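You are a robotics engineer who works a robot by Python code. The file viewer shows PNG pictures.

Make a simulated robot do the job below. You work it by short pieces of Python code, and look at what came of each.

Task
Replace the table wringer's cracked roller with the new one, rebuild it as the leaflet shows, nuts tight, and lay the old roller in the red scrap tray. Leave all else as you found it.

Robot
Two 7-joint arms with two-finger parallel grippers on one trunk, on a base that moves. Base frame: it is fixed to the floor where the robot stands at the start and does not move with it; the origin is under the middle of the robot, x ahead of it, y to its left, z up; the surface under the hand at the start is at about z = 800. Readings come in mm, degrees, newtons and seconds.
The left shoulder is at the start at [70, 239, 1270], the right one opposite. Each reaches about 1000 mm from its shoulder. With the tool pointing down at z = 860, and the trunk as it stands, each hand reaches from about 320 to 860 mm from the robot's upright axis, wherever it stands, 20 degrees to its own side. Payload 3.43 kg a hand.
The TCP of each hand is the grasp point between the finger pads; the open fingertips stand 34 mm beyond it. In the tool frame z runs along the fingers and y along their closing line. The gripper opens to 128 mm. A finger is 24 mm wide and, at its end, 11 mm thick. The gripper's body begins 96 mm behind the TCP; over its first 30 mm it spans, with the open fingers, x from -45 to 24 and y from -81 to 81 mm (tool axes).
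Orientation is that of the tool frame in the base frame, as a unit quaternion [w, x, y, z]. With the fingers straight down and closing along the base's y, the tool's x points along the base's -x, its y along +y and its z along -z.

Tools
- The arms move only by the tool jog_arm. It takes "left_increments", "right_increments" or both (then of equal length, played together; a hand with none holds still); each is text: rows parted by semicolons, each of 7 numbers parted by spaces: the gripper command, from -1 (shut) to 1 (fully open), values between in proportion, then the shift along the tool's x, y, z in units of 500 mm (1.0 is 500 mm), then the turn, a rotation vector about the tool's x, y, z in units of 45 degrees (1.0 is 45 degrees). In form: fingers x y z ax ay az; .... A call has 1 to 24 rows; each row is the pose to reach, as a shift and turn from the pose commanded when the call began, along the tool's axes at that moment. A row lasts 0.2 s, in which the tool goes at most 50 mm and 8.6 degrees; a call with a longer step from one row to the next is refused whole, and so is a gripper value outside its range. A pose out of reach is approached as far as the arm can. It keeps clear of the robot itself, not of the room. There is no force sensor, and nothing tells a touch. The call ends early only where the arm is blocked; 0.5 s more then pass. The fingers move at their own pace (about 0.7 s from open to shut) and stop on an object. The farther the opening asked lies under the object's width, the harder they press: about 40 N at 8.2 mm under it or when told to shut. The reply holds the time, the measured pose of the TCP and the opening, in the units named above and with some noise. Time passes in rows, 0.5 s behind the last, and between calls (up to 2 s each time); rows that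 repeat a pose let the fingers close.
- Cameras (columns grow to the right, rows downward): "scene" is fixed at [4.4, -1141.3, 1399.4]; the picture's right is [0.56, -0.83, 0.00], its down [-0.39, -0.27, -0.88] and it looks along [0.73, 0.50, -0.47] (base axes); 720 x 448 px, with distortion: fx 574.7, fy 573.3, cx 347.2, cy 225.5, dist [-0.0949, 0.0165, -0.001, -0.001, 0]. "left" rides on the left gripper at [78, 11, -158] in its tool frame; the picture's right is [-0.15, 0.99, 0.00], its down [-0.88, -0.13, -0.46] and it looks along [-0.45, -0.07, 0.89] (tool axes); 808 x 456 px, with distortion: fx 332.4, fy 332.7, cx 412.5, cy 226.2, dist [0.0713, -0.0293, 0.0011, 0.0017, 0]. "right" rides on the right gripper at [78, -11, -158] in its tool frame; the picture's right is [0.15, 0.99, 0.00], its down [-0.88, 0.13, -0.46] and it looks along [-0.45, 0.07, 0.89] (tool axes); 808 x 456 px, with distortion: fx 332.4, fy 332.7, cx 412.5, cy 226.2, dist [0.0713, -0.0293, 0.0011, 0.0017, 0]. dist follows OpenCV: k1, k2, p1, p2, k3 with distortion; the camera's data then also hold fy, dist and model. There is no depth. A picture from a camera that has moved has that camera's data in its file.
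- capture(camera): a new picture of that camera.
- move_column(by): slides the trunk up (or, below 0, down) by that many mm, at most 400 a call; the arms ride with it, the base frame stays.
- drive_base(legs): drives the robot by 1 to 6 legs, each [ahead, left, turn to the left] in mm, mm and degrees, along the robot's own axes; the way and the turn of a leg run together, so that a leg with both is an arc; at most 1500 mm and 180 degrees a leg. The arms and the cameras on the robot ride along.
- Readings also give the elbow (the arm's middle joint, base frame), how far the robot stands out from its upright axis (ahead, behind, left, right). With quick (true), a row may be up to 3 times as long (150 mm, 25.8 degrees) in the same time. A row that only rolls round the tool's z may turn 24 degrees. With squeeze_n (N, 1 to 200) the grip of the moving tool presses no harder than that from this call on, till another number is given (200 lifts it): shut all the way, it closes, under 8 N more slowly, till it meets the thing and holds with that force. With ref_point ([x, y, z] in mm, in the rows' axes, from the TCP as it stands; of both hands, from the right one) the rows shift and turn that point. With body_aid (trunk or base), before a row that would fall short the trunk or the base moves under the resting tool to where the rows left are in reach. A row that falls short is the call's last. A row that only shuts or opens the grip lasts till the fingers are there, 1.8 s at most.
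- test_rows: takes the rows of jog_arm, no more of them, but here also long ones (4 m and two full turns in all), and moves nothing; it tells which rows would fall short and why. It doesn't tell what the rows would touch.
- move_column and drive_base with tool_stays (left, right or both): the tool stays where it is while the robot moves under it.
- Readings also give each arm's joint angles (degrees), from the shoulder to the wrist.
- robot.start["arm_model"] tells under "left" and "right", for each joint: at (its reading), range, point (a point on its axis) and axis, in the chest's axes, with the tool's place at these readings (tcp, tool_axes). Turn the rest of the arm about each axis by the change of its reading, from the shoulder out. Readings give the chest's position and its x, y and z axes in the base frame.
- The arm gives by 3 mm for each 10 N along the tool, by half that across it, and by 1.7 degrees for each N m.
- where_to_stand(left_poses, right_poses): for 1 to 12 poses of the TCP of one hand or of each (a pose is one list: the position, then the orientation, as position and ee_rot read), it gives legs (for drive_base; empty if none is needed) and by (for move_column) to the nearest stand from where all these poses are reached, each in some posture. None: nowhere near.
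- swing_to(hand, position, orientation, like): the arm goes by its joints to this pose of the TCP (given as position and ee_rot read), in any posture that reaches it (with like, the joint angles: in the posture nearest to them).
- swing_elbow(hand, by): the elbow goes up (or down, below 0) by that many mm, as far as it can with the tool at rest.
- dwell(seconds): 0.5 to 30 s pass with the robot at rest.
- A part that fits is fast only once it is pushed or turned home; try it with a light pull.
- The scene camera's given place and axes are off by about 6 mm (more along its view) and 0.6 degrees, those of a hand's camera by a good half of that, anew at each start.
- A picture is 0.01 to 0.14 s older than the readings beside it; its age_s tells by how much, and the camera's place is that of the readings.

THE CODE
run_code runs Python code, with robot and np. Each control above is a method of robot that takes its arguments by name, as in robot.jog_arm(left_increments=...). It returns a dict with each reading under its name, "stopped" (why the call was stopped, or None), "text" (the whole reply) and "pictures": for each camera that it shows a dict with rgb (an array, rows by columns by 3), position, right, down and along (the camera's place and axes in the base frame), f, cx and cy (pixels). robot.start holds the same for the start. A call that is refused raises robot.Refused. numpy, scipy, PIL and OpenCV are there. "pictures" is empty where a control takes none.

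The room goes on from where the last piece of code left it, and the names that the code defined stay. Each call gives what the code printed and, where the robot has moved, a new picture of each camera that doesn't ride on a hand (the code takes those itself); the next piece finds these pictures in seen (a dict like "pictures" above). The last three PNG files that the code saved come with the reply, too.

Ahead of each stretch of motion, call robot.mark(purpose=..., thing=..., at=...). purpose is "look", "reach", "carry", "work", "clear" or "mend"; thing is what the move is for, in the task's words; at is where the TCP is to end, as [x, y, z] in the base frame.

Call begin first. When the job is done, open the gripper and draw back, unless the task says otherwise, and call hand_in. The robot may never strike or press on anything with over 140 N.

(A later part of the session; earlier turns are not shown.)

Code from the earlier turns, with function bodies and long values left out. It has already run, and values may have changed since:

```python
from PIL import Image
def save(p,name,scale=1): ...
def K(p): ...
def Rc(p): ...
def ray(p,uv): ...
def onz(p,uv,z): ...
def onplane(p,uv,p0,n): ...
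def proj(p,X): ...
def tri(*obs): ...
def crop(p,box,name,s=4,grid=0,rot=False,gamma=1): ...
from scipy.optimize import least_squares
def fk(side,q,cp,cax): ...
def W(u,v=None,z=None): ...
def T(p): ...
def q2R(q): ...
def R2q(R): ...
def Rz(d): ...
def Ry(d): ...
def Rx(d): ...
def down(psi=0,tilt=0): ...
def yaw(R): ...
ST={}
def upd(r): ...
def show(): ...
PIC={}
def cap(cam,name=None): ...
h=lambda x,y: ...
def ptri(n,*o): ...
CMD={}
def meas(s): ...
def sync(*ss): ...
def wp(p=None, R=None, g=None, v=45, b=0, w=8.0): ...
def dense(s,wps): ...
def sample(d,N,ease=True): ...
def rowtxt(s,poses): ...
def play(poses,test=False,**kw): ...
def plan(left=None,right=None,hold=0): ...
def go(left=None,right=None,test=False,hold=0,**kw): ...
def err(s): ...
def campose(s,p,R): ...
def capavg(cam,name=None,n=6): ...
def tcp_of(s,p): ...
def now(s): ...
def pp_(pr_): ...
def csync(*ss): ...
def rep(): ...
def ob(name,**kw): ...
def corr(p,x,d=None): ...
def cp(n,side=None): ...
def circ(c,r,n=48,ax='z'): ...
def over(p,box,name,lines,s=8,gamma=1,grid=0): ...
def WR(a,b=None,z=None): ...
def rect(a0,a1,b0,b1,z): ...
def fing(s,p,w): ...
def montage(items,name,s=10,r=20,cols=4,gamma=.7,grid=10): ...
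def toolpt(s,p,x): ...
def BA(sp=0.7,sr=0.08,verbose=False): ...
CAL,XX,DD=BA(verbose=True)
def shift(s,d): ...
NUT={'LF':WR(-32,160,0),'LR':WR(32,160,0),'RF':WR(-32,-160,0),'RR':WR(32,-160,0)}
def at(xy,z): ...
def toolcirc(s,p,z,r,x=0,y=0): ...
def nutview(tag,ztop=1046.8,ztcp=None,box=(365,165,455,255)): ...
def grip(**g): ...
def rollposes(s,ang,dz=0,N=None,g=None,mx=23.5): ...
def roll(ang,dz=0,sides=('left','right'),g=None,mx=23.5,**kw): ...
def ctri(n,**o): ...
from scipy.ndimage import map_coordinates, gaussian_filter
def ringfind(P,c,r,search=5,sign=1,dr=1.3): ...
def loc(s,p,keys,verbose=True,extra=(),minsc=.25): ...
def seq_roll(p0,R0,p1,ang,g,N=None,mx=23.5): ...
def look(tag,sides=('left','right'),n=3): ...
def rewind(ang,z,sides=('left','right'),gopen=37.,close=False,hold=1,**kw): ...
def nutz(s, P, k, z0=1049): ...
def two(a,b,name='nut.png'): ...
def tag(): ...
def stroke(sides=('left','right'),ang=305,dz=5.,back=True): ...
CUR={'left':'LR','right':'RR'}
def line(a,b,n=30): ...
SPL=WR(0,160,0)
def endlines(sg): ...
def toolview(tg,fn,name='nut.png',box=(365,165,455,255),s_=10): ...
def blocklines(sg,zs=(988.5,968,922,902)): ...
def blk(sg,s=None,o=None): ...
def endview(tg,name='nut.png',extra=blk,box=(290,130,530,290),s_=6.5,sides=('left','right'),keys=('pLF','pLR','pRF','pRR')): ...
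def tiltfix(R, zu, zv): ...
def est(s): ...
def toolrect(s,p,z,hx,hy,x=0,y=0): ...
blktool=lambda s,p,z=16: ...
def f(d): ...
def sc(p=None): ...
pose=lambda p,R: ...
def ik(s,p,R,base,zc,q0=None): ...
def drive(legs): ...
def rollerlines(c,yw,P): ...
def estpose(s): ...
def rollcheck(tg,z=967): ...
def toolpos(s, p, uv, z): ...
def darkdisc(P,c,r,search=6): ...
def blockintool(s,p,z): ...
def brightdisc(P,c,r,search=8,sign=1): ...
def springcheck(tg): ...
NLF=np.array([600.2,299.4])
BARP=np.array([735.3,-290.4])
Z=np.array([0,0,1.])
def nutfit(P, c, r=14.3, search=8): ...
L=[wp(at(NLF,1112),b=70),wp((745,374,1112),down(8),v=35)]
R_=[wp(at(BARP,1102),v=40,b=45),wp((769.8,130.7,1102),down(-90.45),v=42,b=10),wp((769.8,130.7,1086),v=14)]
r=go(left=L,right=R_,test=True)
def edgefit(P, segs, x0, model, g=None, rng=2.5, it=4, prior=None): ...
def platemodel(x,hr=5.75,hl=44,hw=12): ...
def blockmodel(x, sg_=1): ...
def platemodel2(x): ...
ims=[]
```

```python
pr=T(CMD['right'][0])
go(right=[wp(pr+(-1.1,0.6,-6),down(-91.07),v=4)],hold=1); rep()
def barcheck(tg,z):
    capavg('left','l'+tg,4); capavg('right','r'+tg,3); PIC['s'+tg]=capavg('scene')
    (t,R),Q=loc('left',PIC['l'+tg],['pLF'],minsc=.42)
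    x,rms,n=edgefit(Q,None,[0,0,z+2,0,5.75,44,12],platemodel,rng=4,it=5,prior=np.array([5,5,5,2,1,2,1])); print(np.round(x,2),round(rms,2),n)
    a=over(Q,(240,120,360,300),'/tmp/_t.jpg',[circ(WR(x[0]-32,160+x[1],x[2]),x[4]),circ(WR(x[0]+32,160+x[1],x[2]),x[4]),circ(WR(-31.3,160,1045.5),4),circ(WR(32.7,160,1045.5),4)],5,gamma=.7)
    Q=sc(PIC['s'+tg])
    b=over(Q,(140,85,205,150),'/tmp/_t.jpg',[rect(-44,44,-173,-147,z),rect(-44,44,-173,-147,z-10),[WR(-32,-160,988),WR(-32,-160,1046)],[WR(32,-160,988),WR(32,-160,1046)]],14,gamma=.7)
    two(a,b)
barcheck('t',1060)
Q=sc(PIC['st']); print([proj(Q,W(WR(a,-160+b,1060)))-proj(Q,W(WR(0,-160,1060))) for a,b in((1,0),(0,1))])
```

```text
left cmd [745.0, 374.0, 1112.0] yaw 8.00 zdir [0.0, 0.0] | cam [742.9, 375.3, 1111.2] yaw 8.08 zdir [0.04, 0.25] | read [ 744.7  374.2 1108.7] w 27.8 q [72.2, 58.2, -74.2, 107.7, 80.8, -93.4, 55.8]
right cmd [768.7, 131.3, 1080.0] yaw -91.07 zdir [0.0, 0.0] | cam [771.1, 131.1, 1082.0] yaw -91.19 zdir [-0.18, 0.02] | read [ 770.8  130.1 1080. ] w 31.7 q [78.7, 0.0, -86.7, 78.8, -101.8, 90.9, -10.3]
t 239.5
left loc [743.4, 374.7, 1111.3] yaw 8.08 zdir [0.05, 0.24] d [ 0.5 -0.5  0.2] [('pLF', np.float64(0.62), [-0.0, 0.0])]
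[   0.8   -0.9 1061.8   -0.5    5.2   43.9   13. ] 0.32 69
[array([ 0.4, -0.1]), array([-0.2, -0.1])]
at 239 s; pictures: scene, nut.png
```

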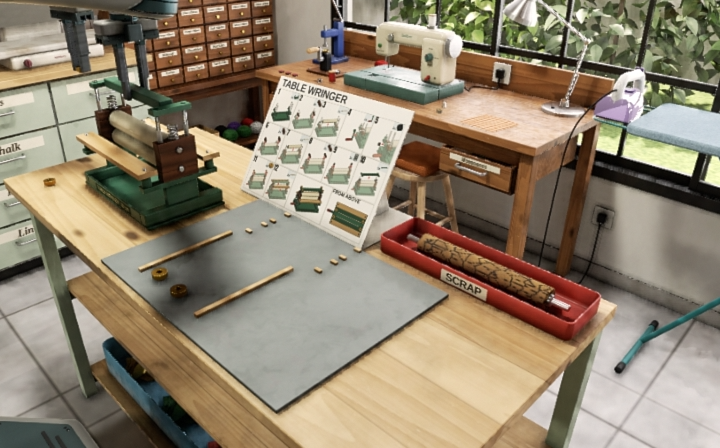

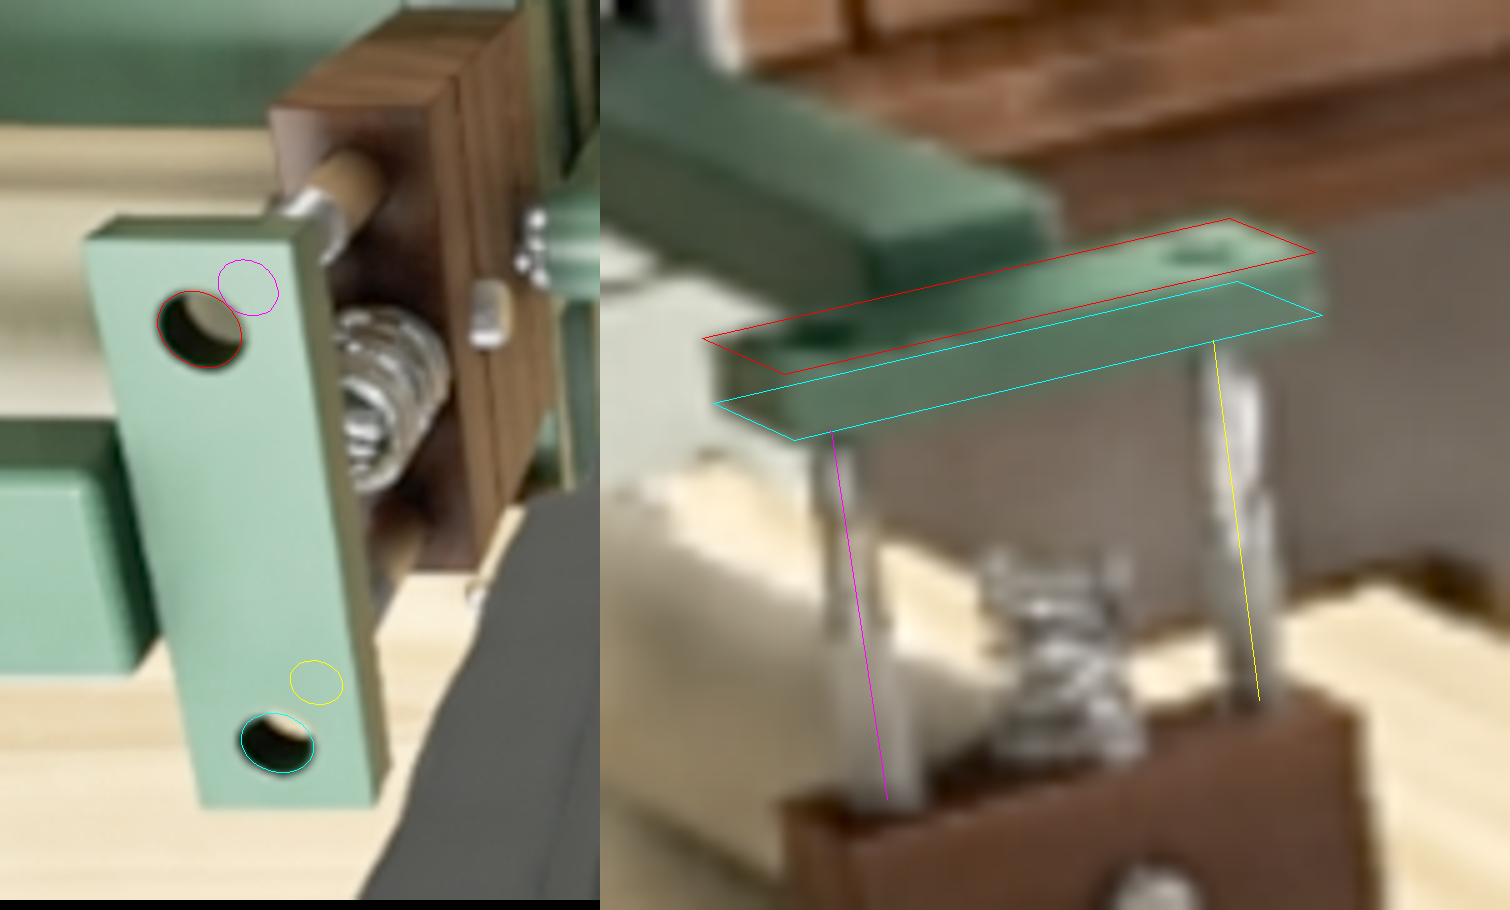

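```python
pr=T(CMD['right'][0])
go(right=[wp(pr+(-.5,0.6,-2.5),down(-91.24),v=3),wp(pr+(-.5,0.6,-13),v=4)],hold=1); rep()
barcheck('u',1047)
```

```text
left cmd [745.0, 374.0, 1112.0] yaw 8.00 zdir [0.0, 0.0] | cam [743.0, 375.2, 1111.1] yaw 8.08 zdir [0.04, 0.26] | read [ 744.8  374.1 1108.6] w 27.8 q [72.2, 58.2, -74.2, 107.7, 80.8, -93.4, 55.8]
right cmd [768.2, 131.9, 1067.0] yaw -91.24 zdir [0.0, 0.0] | cam [770.4, 132.9, 1067.0] yaw -91.22 zdir [0.13, 0.13] | read [ 771.4  130.1 1069. ] w 31.7 q [77.9, -0.2, -87.4, 78.5, -102.8, 89.9, -10.3]
t 240.8
left loc [743.5, 374.6, 1111.2] yaw 8.08 zdir [0.05, 0.25] d [ 0.5 -0.5  0.2] [('pLF', np.float64(0.64), [-0.0, 0.0])]
[   0.4    0.8 1049.7   -0.7    5.4   43.5   12.9] 0.38 64
at 241 s; pictures: scene, nut.png
```

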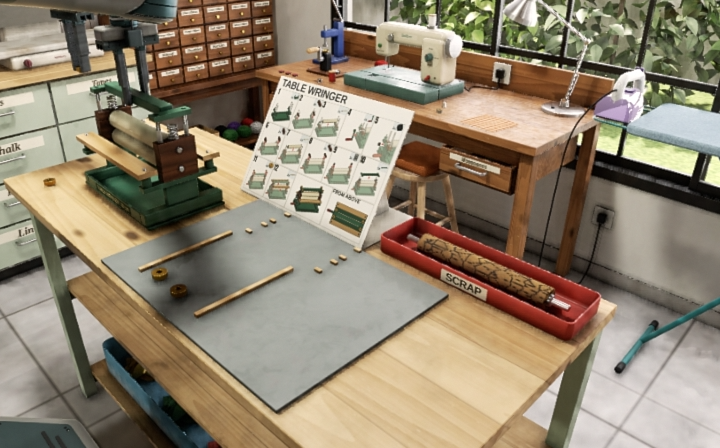

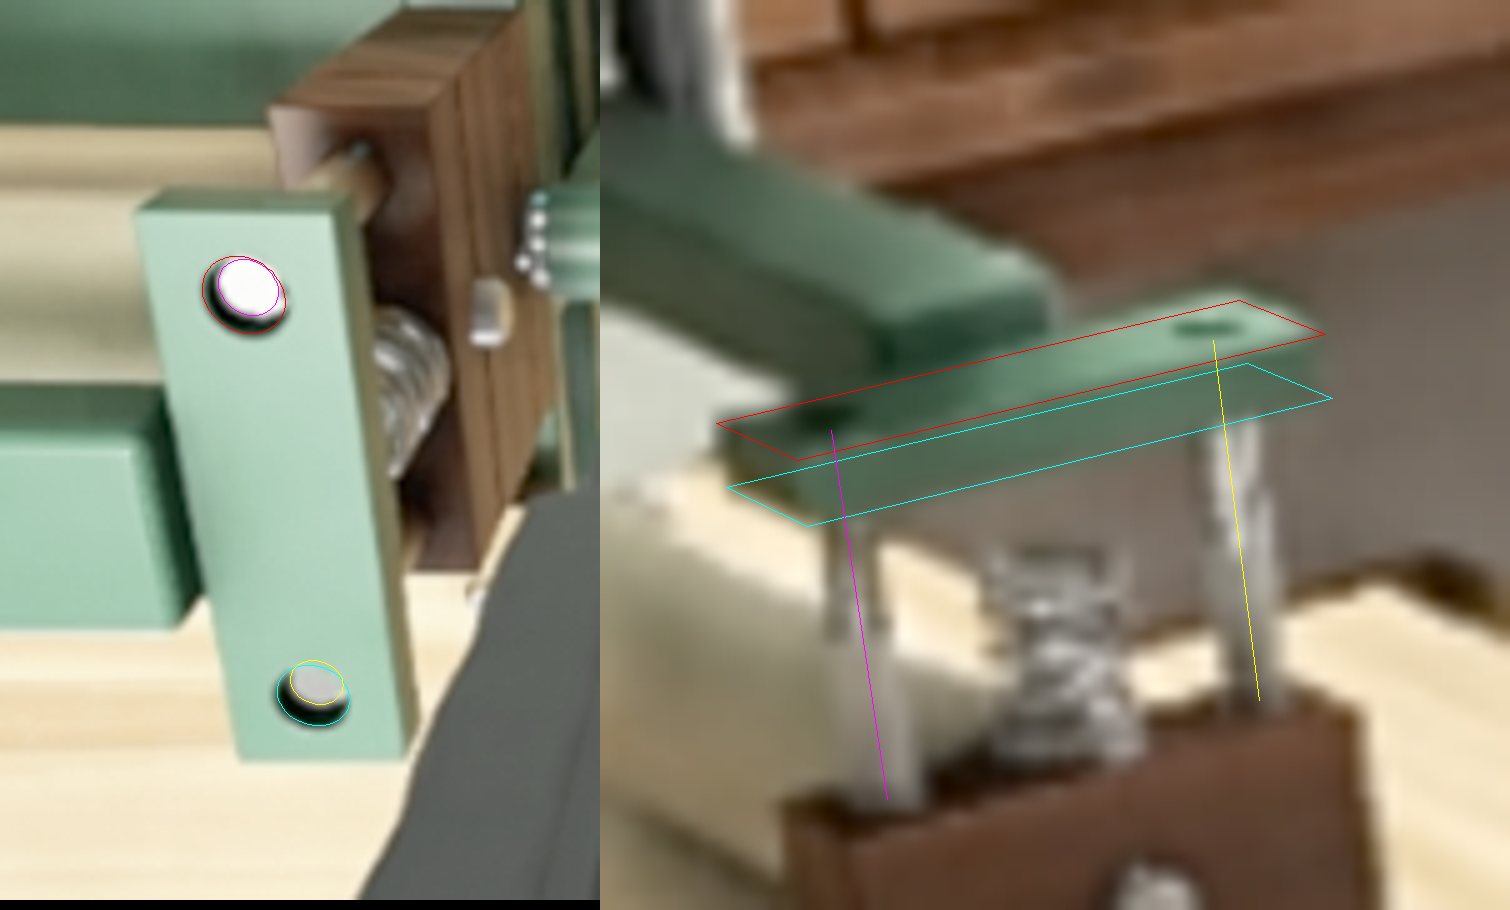

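```python
pr=T(CMD['right'][0])
go(right=[wp(pr+(0,-0.4,-16.7),v=7)]); rep()
capavg('left','lv',4); PIC['sv']=capavg('scene')
(t,R),Q=loc('left',PIC['lv'],['pLF'],minsc=.42)
x,rms,n=edgefit(Q,None,[0,0,1031,0],platemodel2,rng=3,it=5,prior=np.array([5,5,.01,2])); print(x)
a=over(Q,(250,130,350,270),'/tmp/_t.jpg',[rect(-43.3,44.7,145.8,171.8,1031),circ(WR(-32,160,1045.5),4),circ(WR(32,160,1045.5),4)],6.5,gamma=.7)
z=1031; Q=sc(PIC['sv'])
b=over(Q,(140,85,205,150),'/tmp/_t.jpg',[rect(-44,44,-173,-147,z),rect(-44,44,-173,-147,z-10),[WR(-32,-160,988),WR(-32,-160,1046)],[WR(32,-160,988),WR(32,-160,1046)]],14,gamma=.7)
two(a,b)
```

```text
left cmd [745.0, 374.0, 1112.0] yaw 8.00 zdir [0.0, 0.0] | cam [742.8, 375.1, 1111.3] yaw 8.08 zdir [0.05, 0.26] | read [ 744.7  374.1 1108.8] w 27.8 q [72.2, 58.3, -74.2, 107.7, 80.8, -93.4, 55.8]
right cmd [768.2, 131.5, 1050.3] yaw -91.24 zdir [0.0, 0.0] | cam [769.0, 131.1, 1051.9] yaw -91.10 zdir [-0.07, 0.1] | read [ 770.2  131.6 1051.7] w 31.7 q [76.7, -0.3, -88.3, 77.8, -103.8, 88.8, -10.8]
t 241.9
left loc [743.4, 374.6, 1111.5] yaw 8.08 zdir [0.06, 0.25] d [ 0.6 -0.4  0.2] [('pLF', np.float64(0.67), [-0.0, 0.0])]
[   0.9   -0.8 1031.    -0.6]
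at 242 s; pictures: scene, nut.png
```

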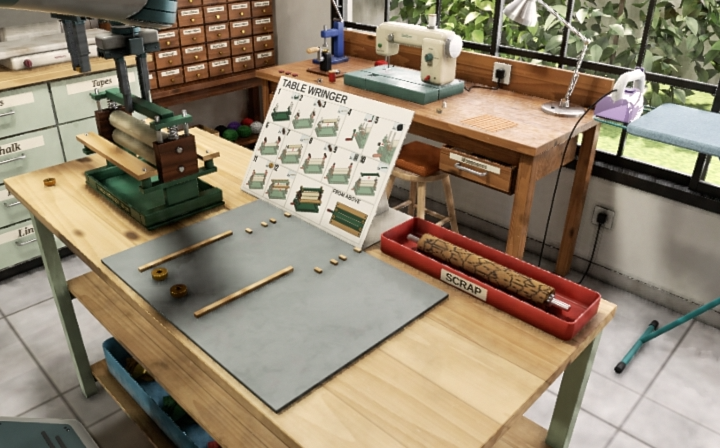

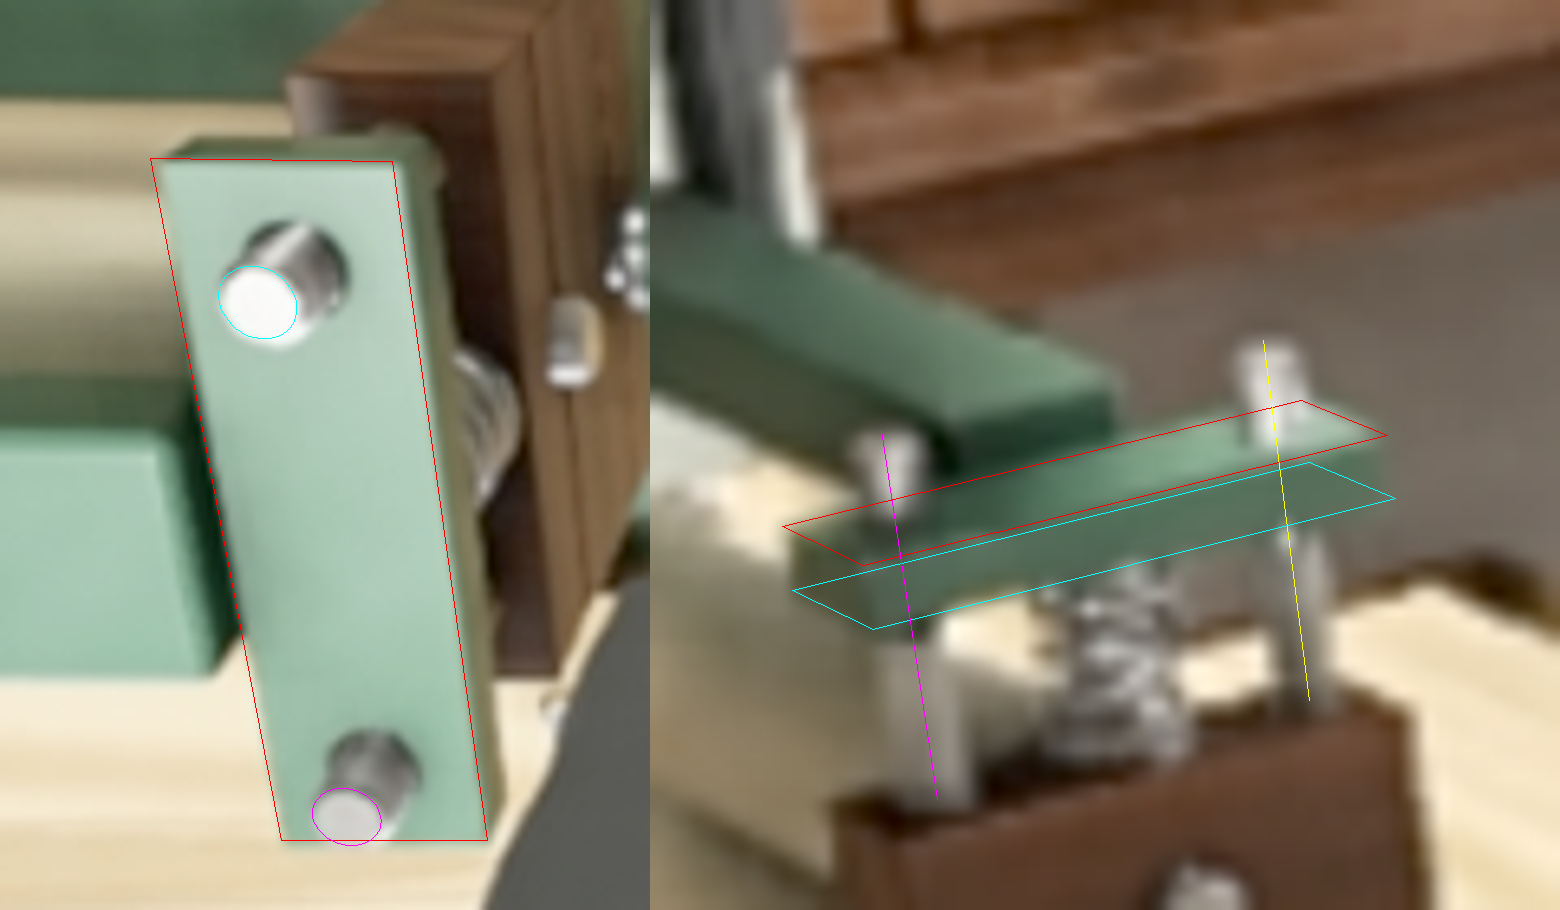

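```python
def poly(c,psi,r=14.7): # 12-gon with a flat facing psi
    t=np.radians(psi+15+30*np.arange(13)); return np.array(c,float)+np.stack([r*np.cos(t),r*np.sin(t),0*t],1)
P=corr(PIC['rr'],CAL['r'])
a=over(P,(75,25,185,125),'/tmp/_t.jpg',[poly((591.9,-240.9,822),0)],8,gamma=.7)
b=over(P,(110,170,200,260),'/tmp/_t.jpg',[poly((589.3,-314.9,822),0)],8,gamma=.7); two(a,b)
```

```text
at 242 s; pictures: nut.png
```

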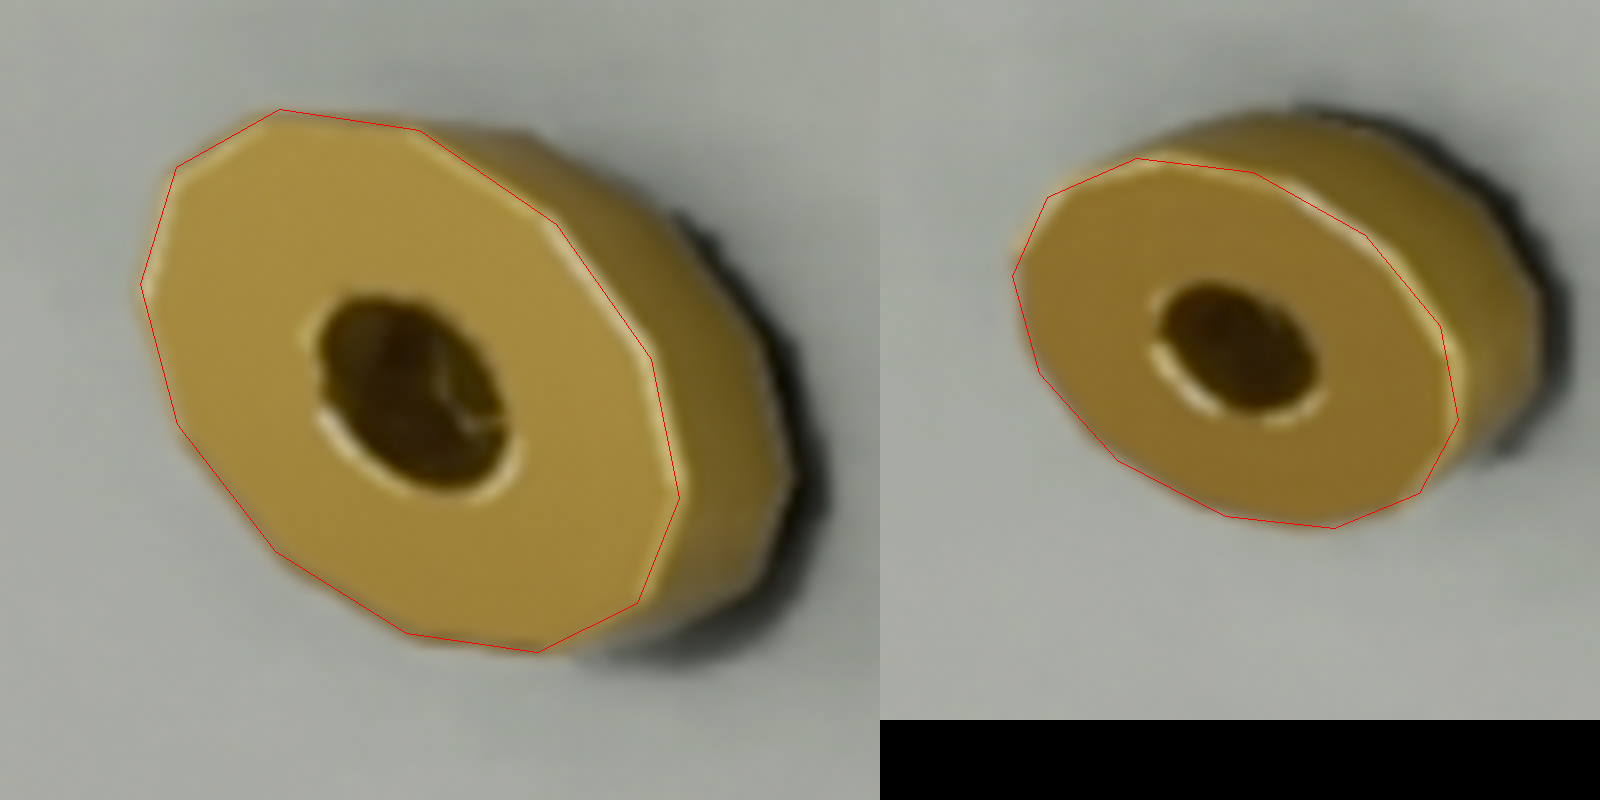

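```python
robot.mark(purpose='clear',thing='top bar',at=W(769.6,130.7,1100).tolist())
grip(right=46)
shift('right',(1.2,-0.3,1.4)); shift('left',(-1.6,0.6,-1.0))
NRF=np.array([592.4,-240.8])
robot.mark(purpose='reach',thing='nut',at=W(*at(NRF,847.5)).tolist())
pr=T(CMD['right'][0])
R_=[wp(at(pr,1104),v=35,b=18),wp(at(NRF,1085),down(-30),g=42,b=110),wp(at(NRF,868),v=45)]
NOFF={'left':np.array([-1.4,0,0])}
Rl=down(103); tl=at(NUT['LF'],1092)-T(Rl@NOFF['left'])
L=[wp((744,368,1112),down(12),v=1.5),wp(at(tl,1108),Rl,b=10),wp(tl,v=12)]
r=go(left=L,right=R_,test=True)
if 'every row is in reach' in r['text']:
    go(left=L,right=R_,hold=1); rep()
    p=capavg('right','rw',3); t=T(estpose('right')[0]); zt=t[2]-822
    a=over(corr(p,CAL['r']),(355,130,475,250),'/tmp/_t.jpg',[toolcirc('right',p,zt,14.6),toolcirc('right',p,zt,5)],7,gamma=.6)
    uv,s_=darkdisc(corr(p,CAL['r']),T(tcp_of('right',p)[0]+tcp_of('right',p)[1][:,2]*zt),4.9,8); print(zt,uv,s_,toolpos('right',p,uv,zt))
    p=capavg('left','lw',4); (t,R),Q=loc('left',p,['pLF','pLR'],minsc=.42)
    b=over(Q,(355,130,475,250),'/tmp/_t.jpg',[circ(at(NUT['LF'],1045.5),4),circ(at(NUT['LF'],1031),5.5),circ(at(NUT['LR'],1045.5),4)],7,gamma=.6); two(b,a); save(p,'ref.png',2)
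```

```text
19 rows: every row is in reach
left cmd [740.1, 289.7, 1092.0] yaw 103.00 zdir [0.0, 0.0] | cam [739.6, 289.2, 1090.7] yaw 102.87 zdir [0.05, -0.04] | read [ 740.8  289.1 1089.2] w 27.8 q [69.2, 49.5, -72.8, 110.0, 77.7, -95.4, 160.6]
right cmd [592.4, -240.8, 868.0] yaw -30.00 zdir [0.0, 0.0] | cam [591.8, -239.4, 865.3] yaw -30.32 zdir [-0.2, 0.29] | read [ 590.8 -238.9  865.9] w 42.0 q [57.0, 50.2, -100.8, 118.6, -128.0, 70.3, -72.3]
t 247.6
43.79890816705165 [409.4 198.1] 0.9784918941090633 [-3.2 -0.9 43.8]
left loc [740.3, 288.9, 1090.7] yaw 102.90 zdir [0.07, -0.04] d [ 0.6 -0.3  0. ] [('pLF', np.float64(0.49), [0.0, -0.1]), ('pLR', np.float64(0.52), [-0.0, 0.1])]
at 248 s; pictures: scene, nut.png, ref.png
```

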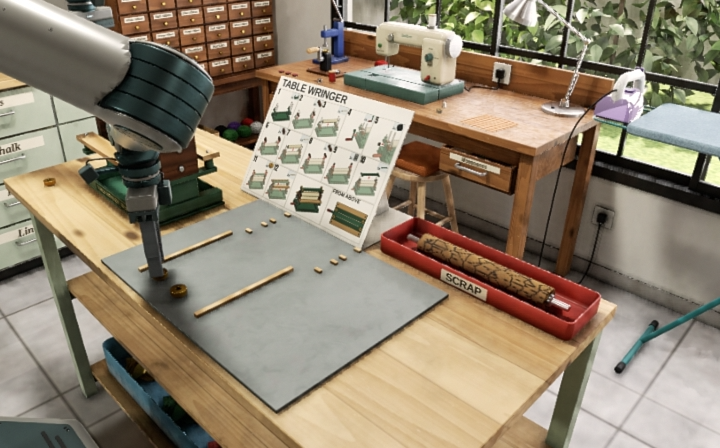

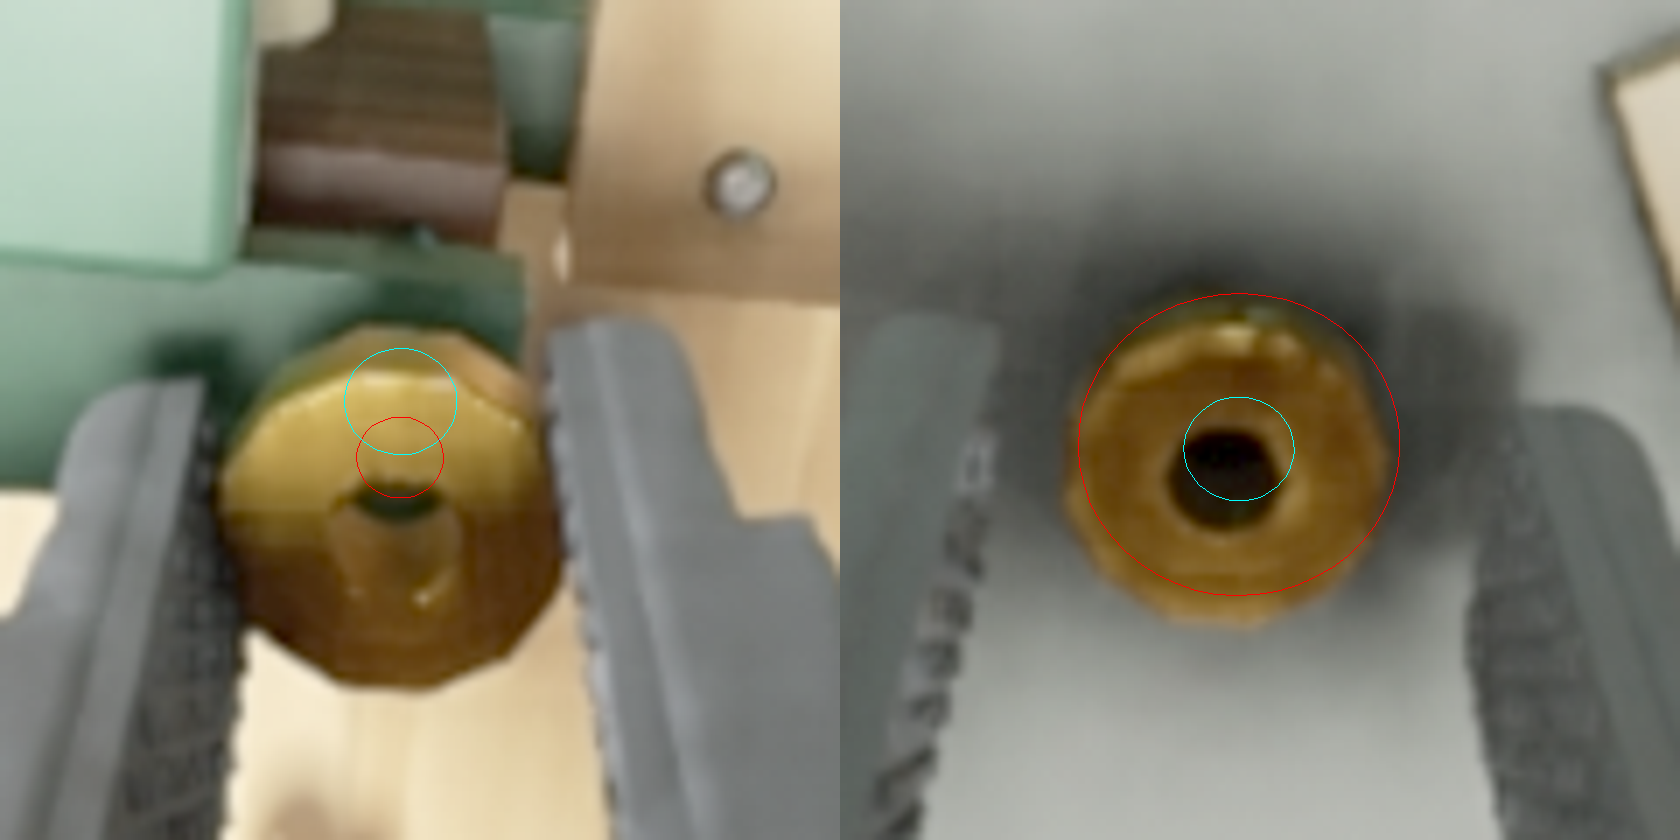

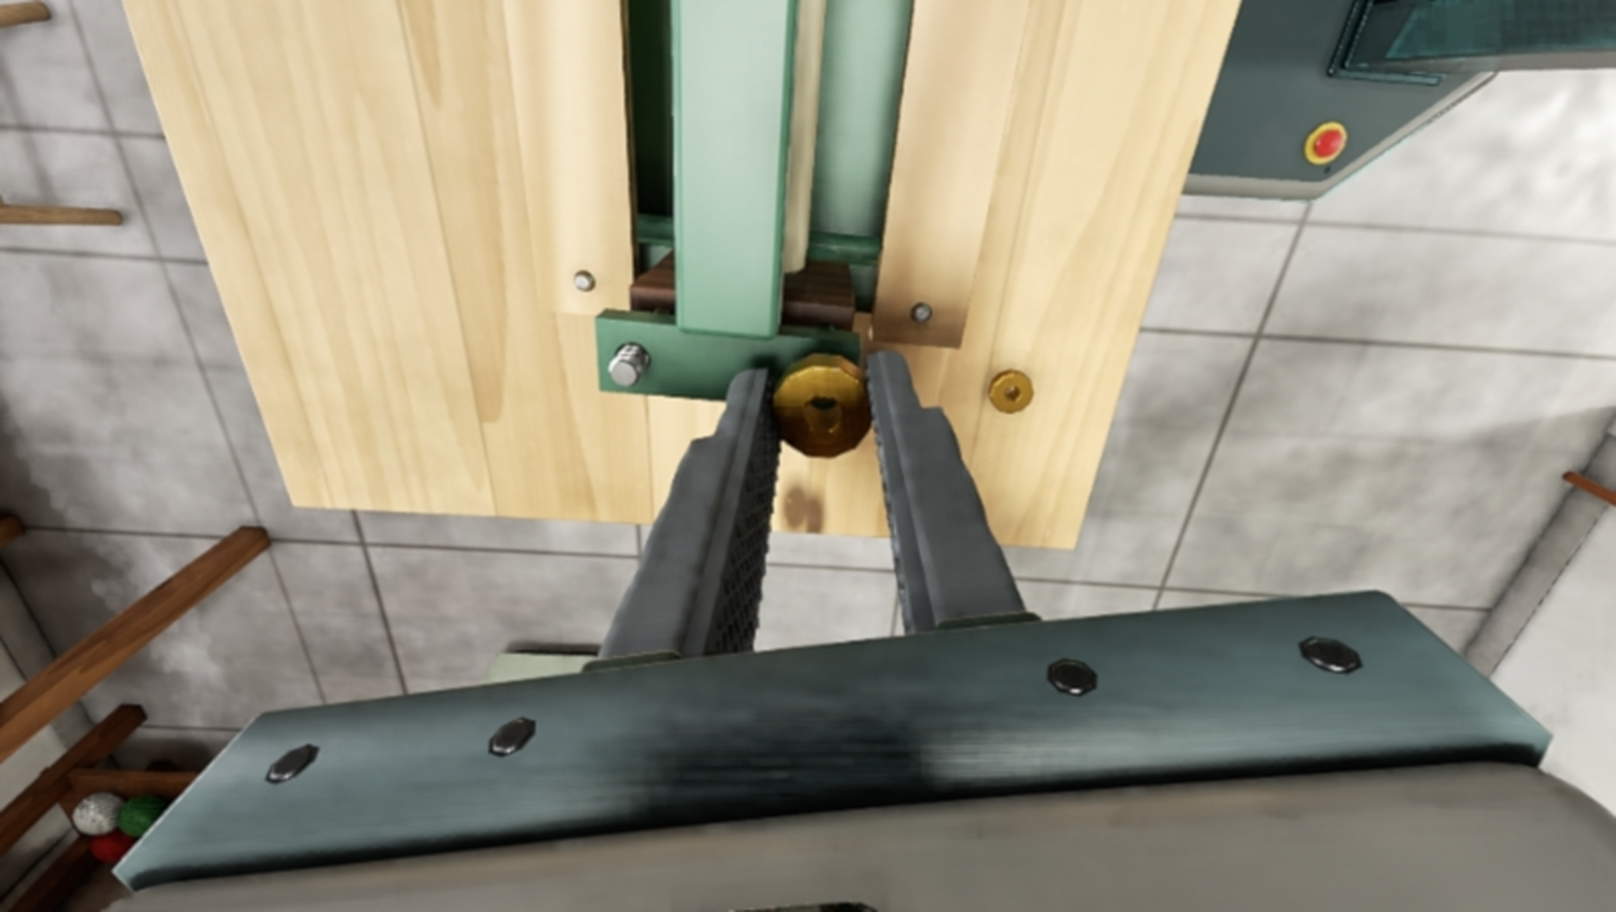

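```python
R=CMD['right'][1]; d=T(R@np.array([-3.2,-.9,0]))
shift('right',(-d[0],-d[1],-2.2))
go(right=[wp(at(NRF,847.5),g=37,v=12)]); rep()
def ingrip(s,tg,zt):
    p=capavg(s,s[0]+tg,4); P=corr(p,CAL[s[0]]); t,R=tcp_of(s,p)
    uv,s_=darkdisc(P,T(t+R[:,2]*zt),4.9,6); x=toolpos(s,p,uv,zt); print(s,'hole',uv,round(s_,2),x)
    return over(P,(355,150,475,270),'/tmp/_t.jpg',[toolcirc(s,p,zt,14.6),toolcirc(s,p,zt,5),toolcirc(s,p,zt,14.6,x[0],x[1])],7,gamma=.6),x
a,x=ingrip('right','x',25.5); a.save('nut.png')
```

```text
left cmd [740.1, 289.7, 1092.0] yaw 103.00 zdir [0.0, 0.0] | cam [739.6, 289.3, 1090.8] yaw 102.88 zdir [0.05, -0.03] | read [ 740.8  289.2 1089.2] w 27.8 q [69.2, 49.6, -72.8, 110.0, 77.7, -95.4, 160.6]
right cmd [592.4, -240.8, 847.5] yaw -30.00 zdir [0.0, 0.0] | cam [593.5, -241.9, 848.2] yaw -30.34 zdir [-0.11, 0.24] | read [ 593.7 -242.1  848. ] w 37.0 q [55.7, 49.6, -101.1, 116.0, -128.8, 68.6, -73.4]
t 248.5
right hole [411.9 204.7] 0.98 [ 0.3  0.2 25.5]
at 249 s; pictures: scene, nut.png
```

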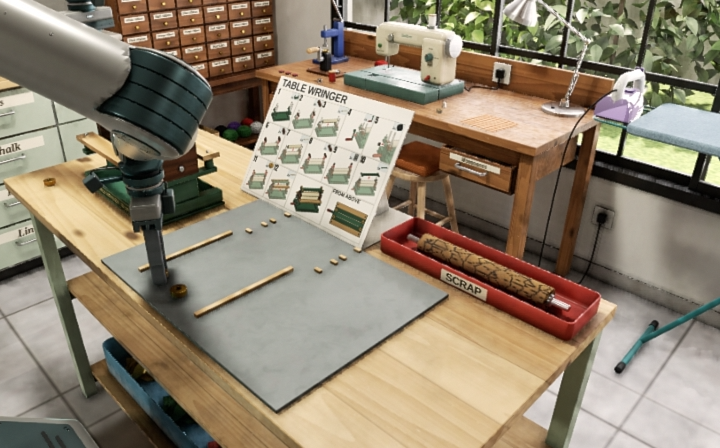

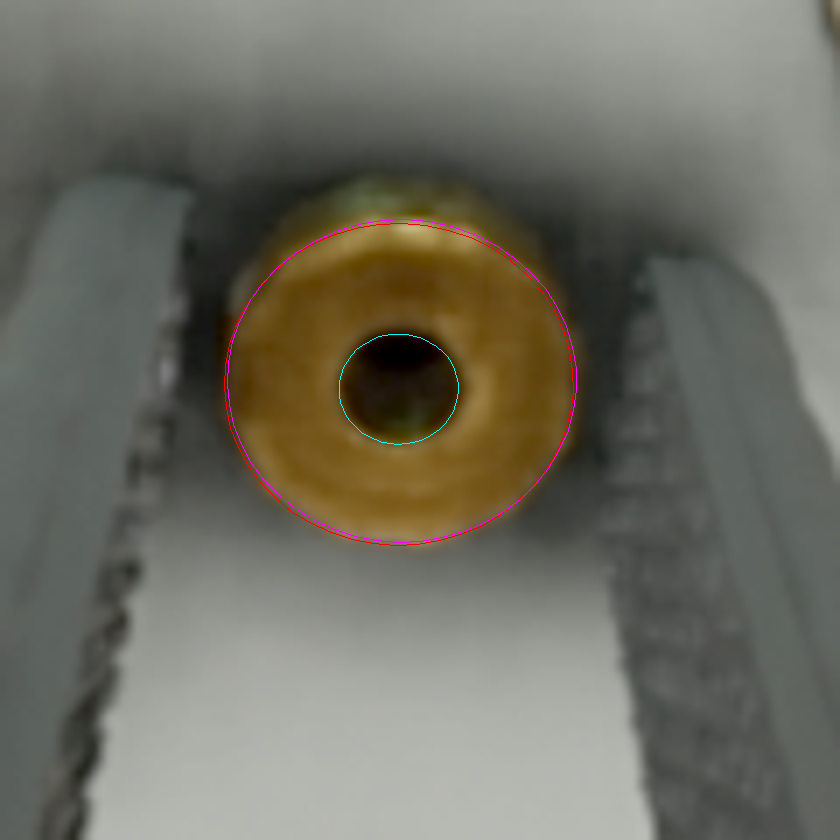

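```python
grip(right=0); print(ST['right_grip_width']); assert 26<ST['right_grip_width']<30.5
a,xr=ingrip('right','y',26.0)
robot.mark(purpose='carry',thing='nut',at=W(*at(NUT['RF'],1079)).tolist())
shift('right',(1.0,-1.1,0.6))
R_=[wp(at(NRF,1110),down(5),b=100),wp(at(NUT['RF'],1110),down(61),b=12),wp(at(NUT['RF'],1092),v=14)]
go(right=R_,hold=1); rep()
CUR.update(left='LF',right='RF')
def overstud(tg,other):
    ims=[];o={}
    for s in('left','right'):
        S=s[0].upper(); p=capavg(s,s[0]+tg,4); P=corr(p,CAL[s[0]]); k=CUR[s]
        (t,R),Q=loc(s,p,['p'+S+'F','p'+S+'R']+([S+other] if FITTED.get(S+other) else []),minsc=.4)
        if not FITTED.get(S+other):
            c=at(NUT[S+other],1045.5); uv,s_=brightdisc(Q,c,4,search=4); print('   other stud',T(onplane(Q,uv,W(c),Z))-c,round(s_,2))
        o[s]=(t,R,Q)
        L=[circ(at(NUT[k],1045.5),4),circ(at(NUT[S+other],1045.5),4),rect(-44,44,147*(1 if S=='L' else -1),173*(1 if S=='L' else -1),1031),T(t+circ((0,0,25.5),14.6)@R.T),T(t+circ((0,0,25.5),5)@R.T)]
        ims.append(over(Q,(280,100,540,260),'/tmp/_t.jpg',L,6,gamma=.6))
    M=Image.new('RGB',(ims[0].width,ims[0].height*2)); M.paste(ims[0],(0,0)); M.paste(ims[1],(0,ims[0].height)); M.save('nut.png'); return o
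FITTED={}
o=overstud('z','R')
```

```text
28.3
right hole [411.8 204.8] 0.97 [ 0.   0.2 26. ]
left cmd [740.1, 289.7, 1092.0] yaw 103.00 zdir [0.0, 0.0] | cam [740.0, 291.3, 1090.8] yaw 102.97 zdir [0.08, -0.08] | read [ 742.1  289.9 1089. ] w 27.8 q [68.8, 49.7, -73.0, 110.0, 77.3, -95.0, 160.5]
right cmd [736.2, -28.9, 1092.0] yaw 61.00 zdir [0.0, 0.0] | cam [737.9, -28.2, 1093.4] yaw 60.63 zdir [0.25, -0.21] | read [ 737.9  -29.4 1091.3] w 28.3 q [84.5, 21.8, -94.3, 103.6, -97.0, 85.0, -158.3]
t 253.4
left loc [740.1, 290.3, 1090.3] yaw 102.99 zdir [0.09, -0.1] d [ 0.2 -0.9 -0.5] [('pLF', np.float64(0.58), [-0.0, -0.1]), ('pLR', np.float64(0.52), [0.0, 0.1])]
   other stud [ 0.2 -0.2  0. ] 0.58
right loc [737.7, -28.9, 1093.0] yaw 60.66 zdir [0.25, -0.22] d [-0.2 -0.7 -0.3] [('pRF', np.float64(0.72), [-0.0, -0.1]), ('pRR', np.float64(0.41), [0.0, 0.1])]
   other stud [-0.1  0.5  0. ] 0.58
at 253 s; pictures: scene, nut.png
```

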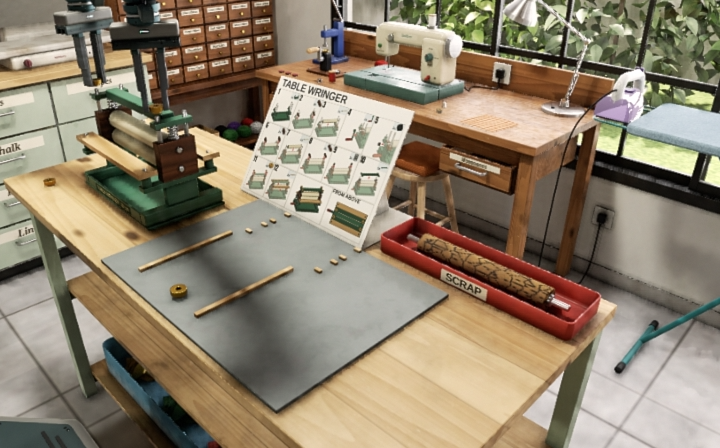

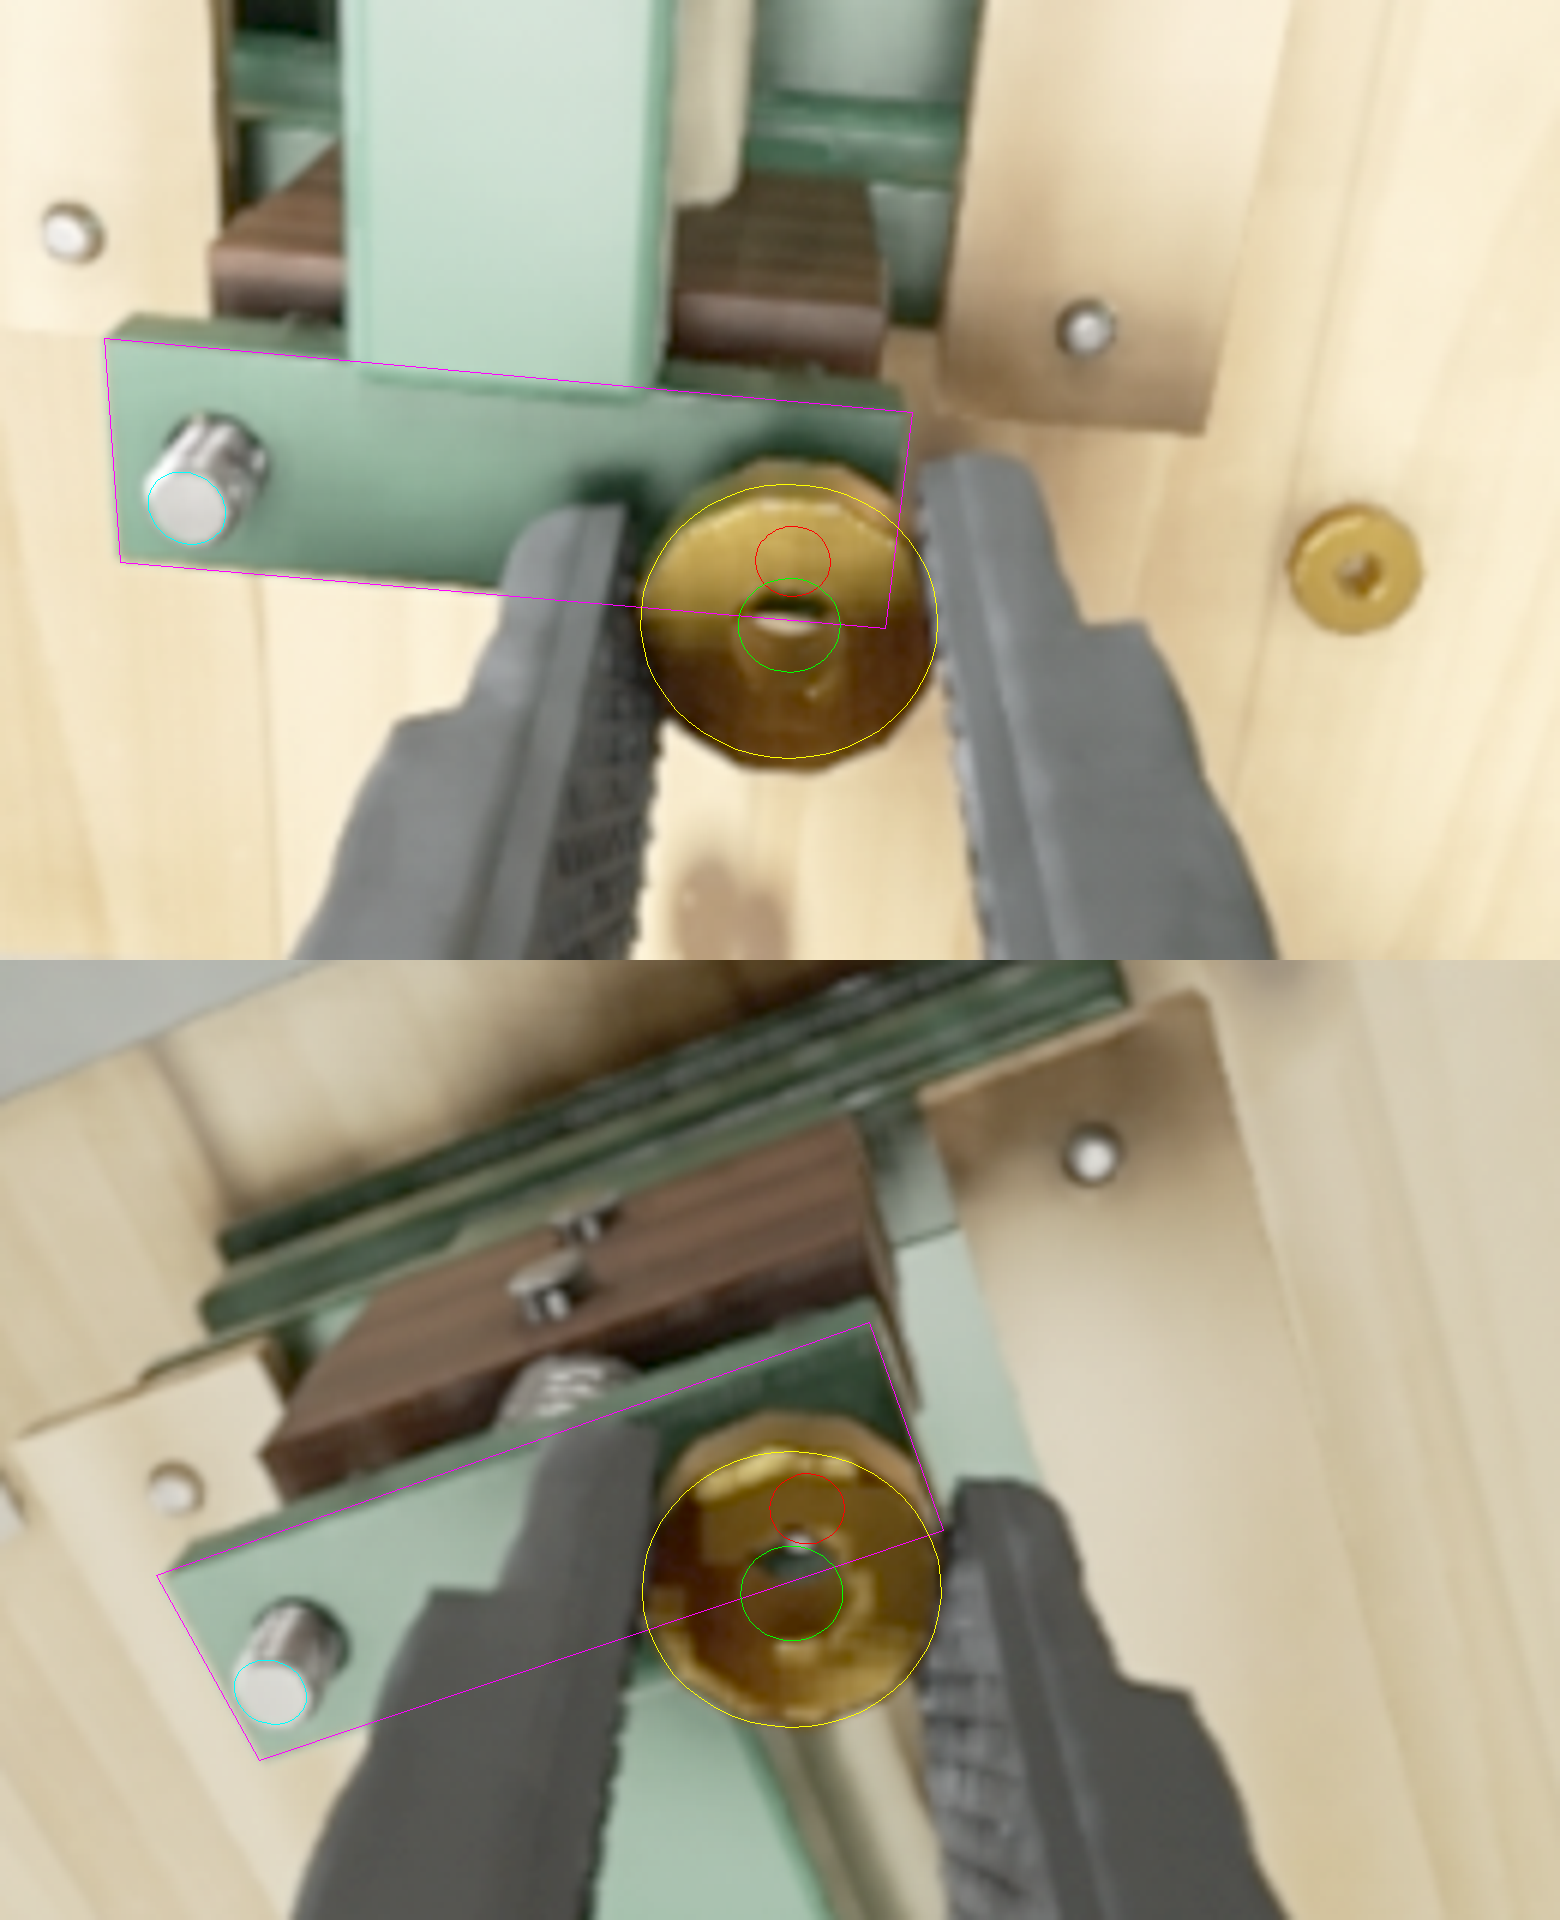

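```python
robot.mark(purpose='carry',thing='front nuts',at=W(*at(NUT['LF'],1078)).tolist())
pl=T(CMD['left'][0]); pr=T(CMD['right'][0])
go(left=[wp(pl+(.1,-.5,-3.5),v=4),wp(pl+(.1,-.5,-13.5),v=4)],right=[wp(pr+(-1.6,.4,-4),v=4),wp(pr+(-1.6,.4,-14.7),v=4)]); rep()
o=overstud('1a','R')
```

```text
left cmd [740.2, 289.2, 1078.5] yaw 103.00 zdir [0.0, 0.0] | cam [738.7, 290.1, 1082.6] yaw 102.93 zdir [0.25, 0.13] | read [ 740.1  290.8 1082.1] w 27.8 q [67.9, 49.5, -73.2, 109.6, 76.2, -94.2, 160.3]
right cmd [734.6, -28.5, 1077.3] yaw 61.00 zdir [0.0, 0.0] | cam [736.3, -30.5, 1083.4] yaw 60.49 zdir [0.44, -0.08] | read [ 735.4  -29.  1083.4] w 28.3 q [83.7, 21.8, -94.8, 103.4, -98.0, 84.3, -158.2]
t 254.5
left loc [739.8, 289.1, 1082.4] yaw 102.98 zdir [0.28, 0.11] d [ 1.1 -0.9 -0.2] [('pLF', np.float64(0.64), [0.0, -0.2]), ('pLR', np.float64(0.54), [-0.0, 0.2])]
   other stud [ 0.5 -0.3  0. ] 0.55
right loc [735.2, -29.5, 1084.5] yaw 60.54 zdir [0.44, -0.07] d [-1.   0.9  1.1] [('pRF', np.float64(0.71), [0.0, -0.1]), ('pRR', np.float64(0.44), [0.0, 0.2])]
   other stud [-0.6  0.5  0. ] 0.5
at 255 s; pictures: scene, nut.png
```

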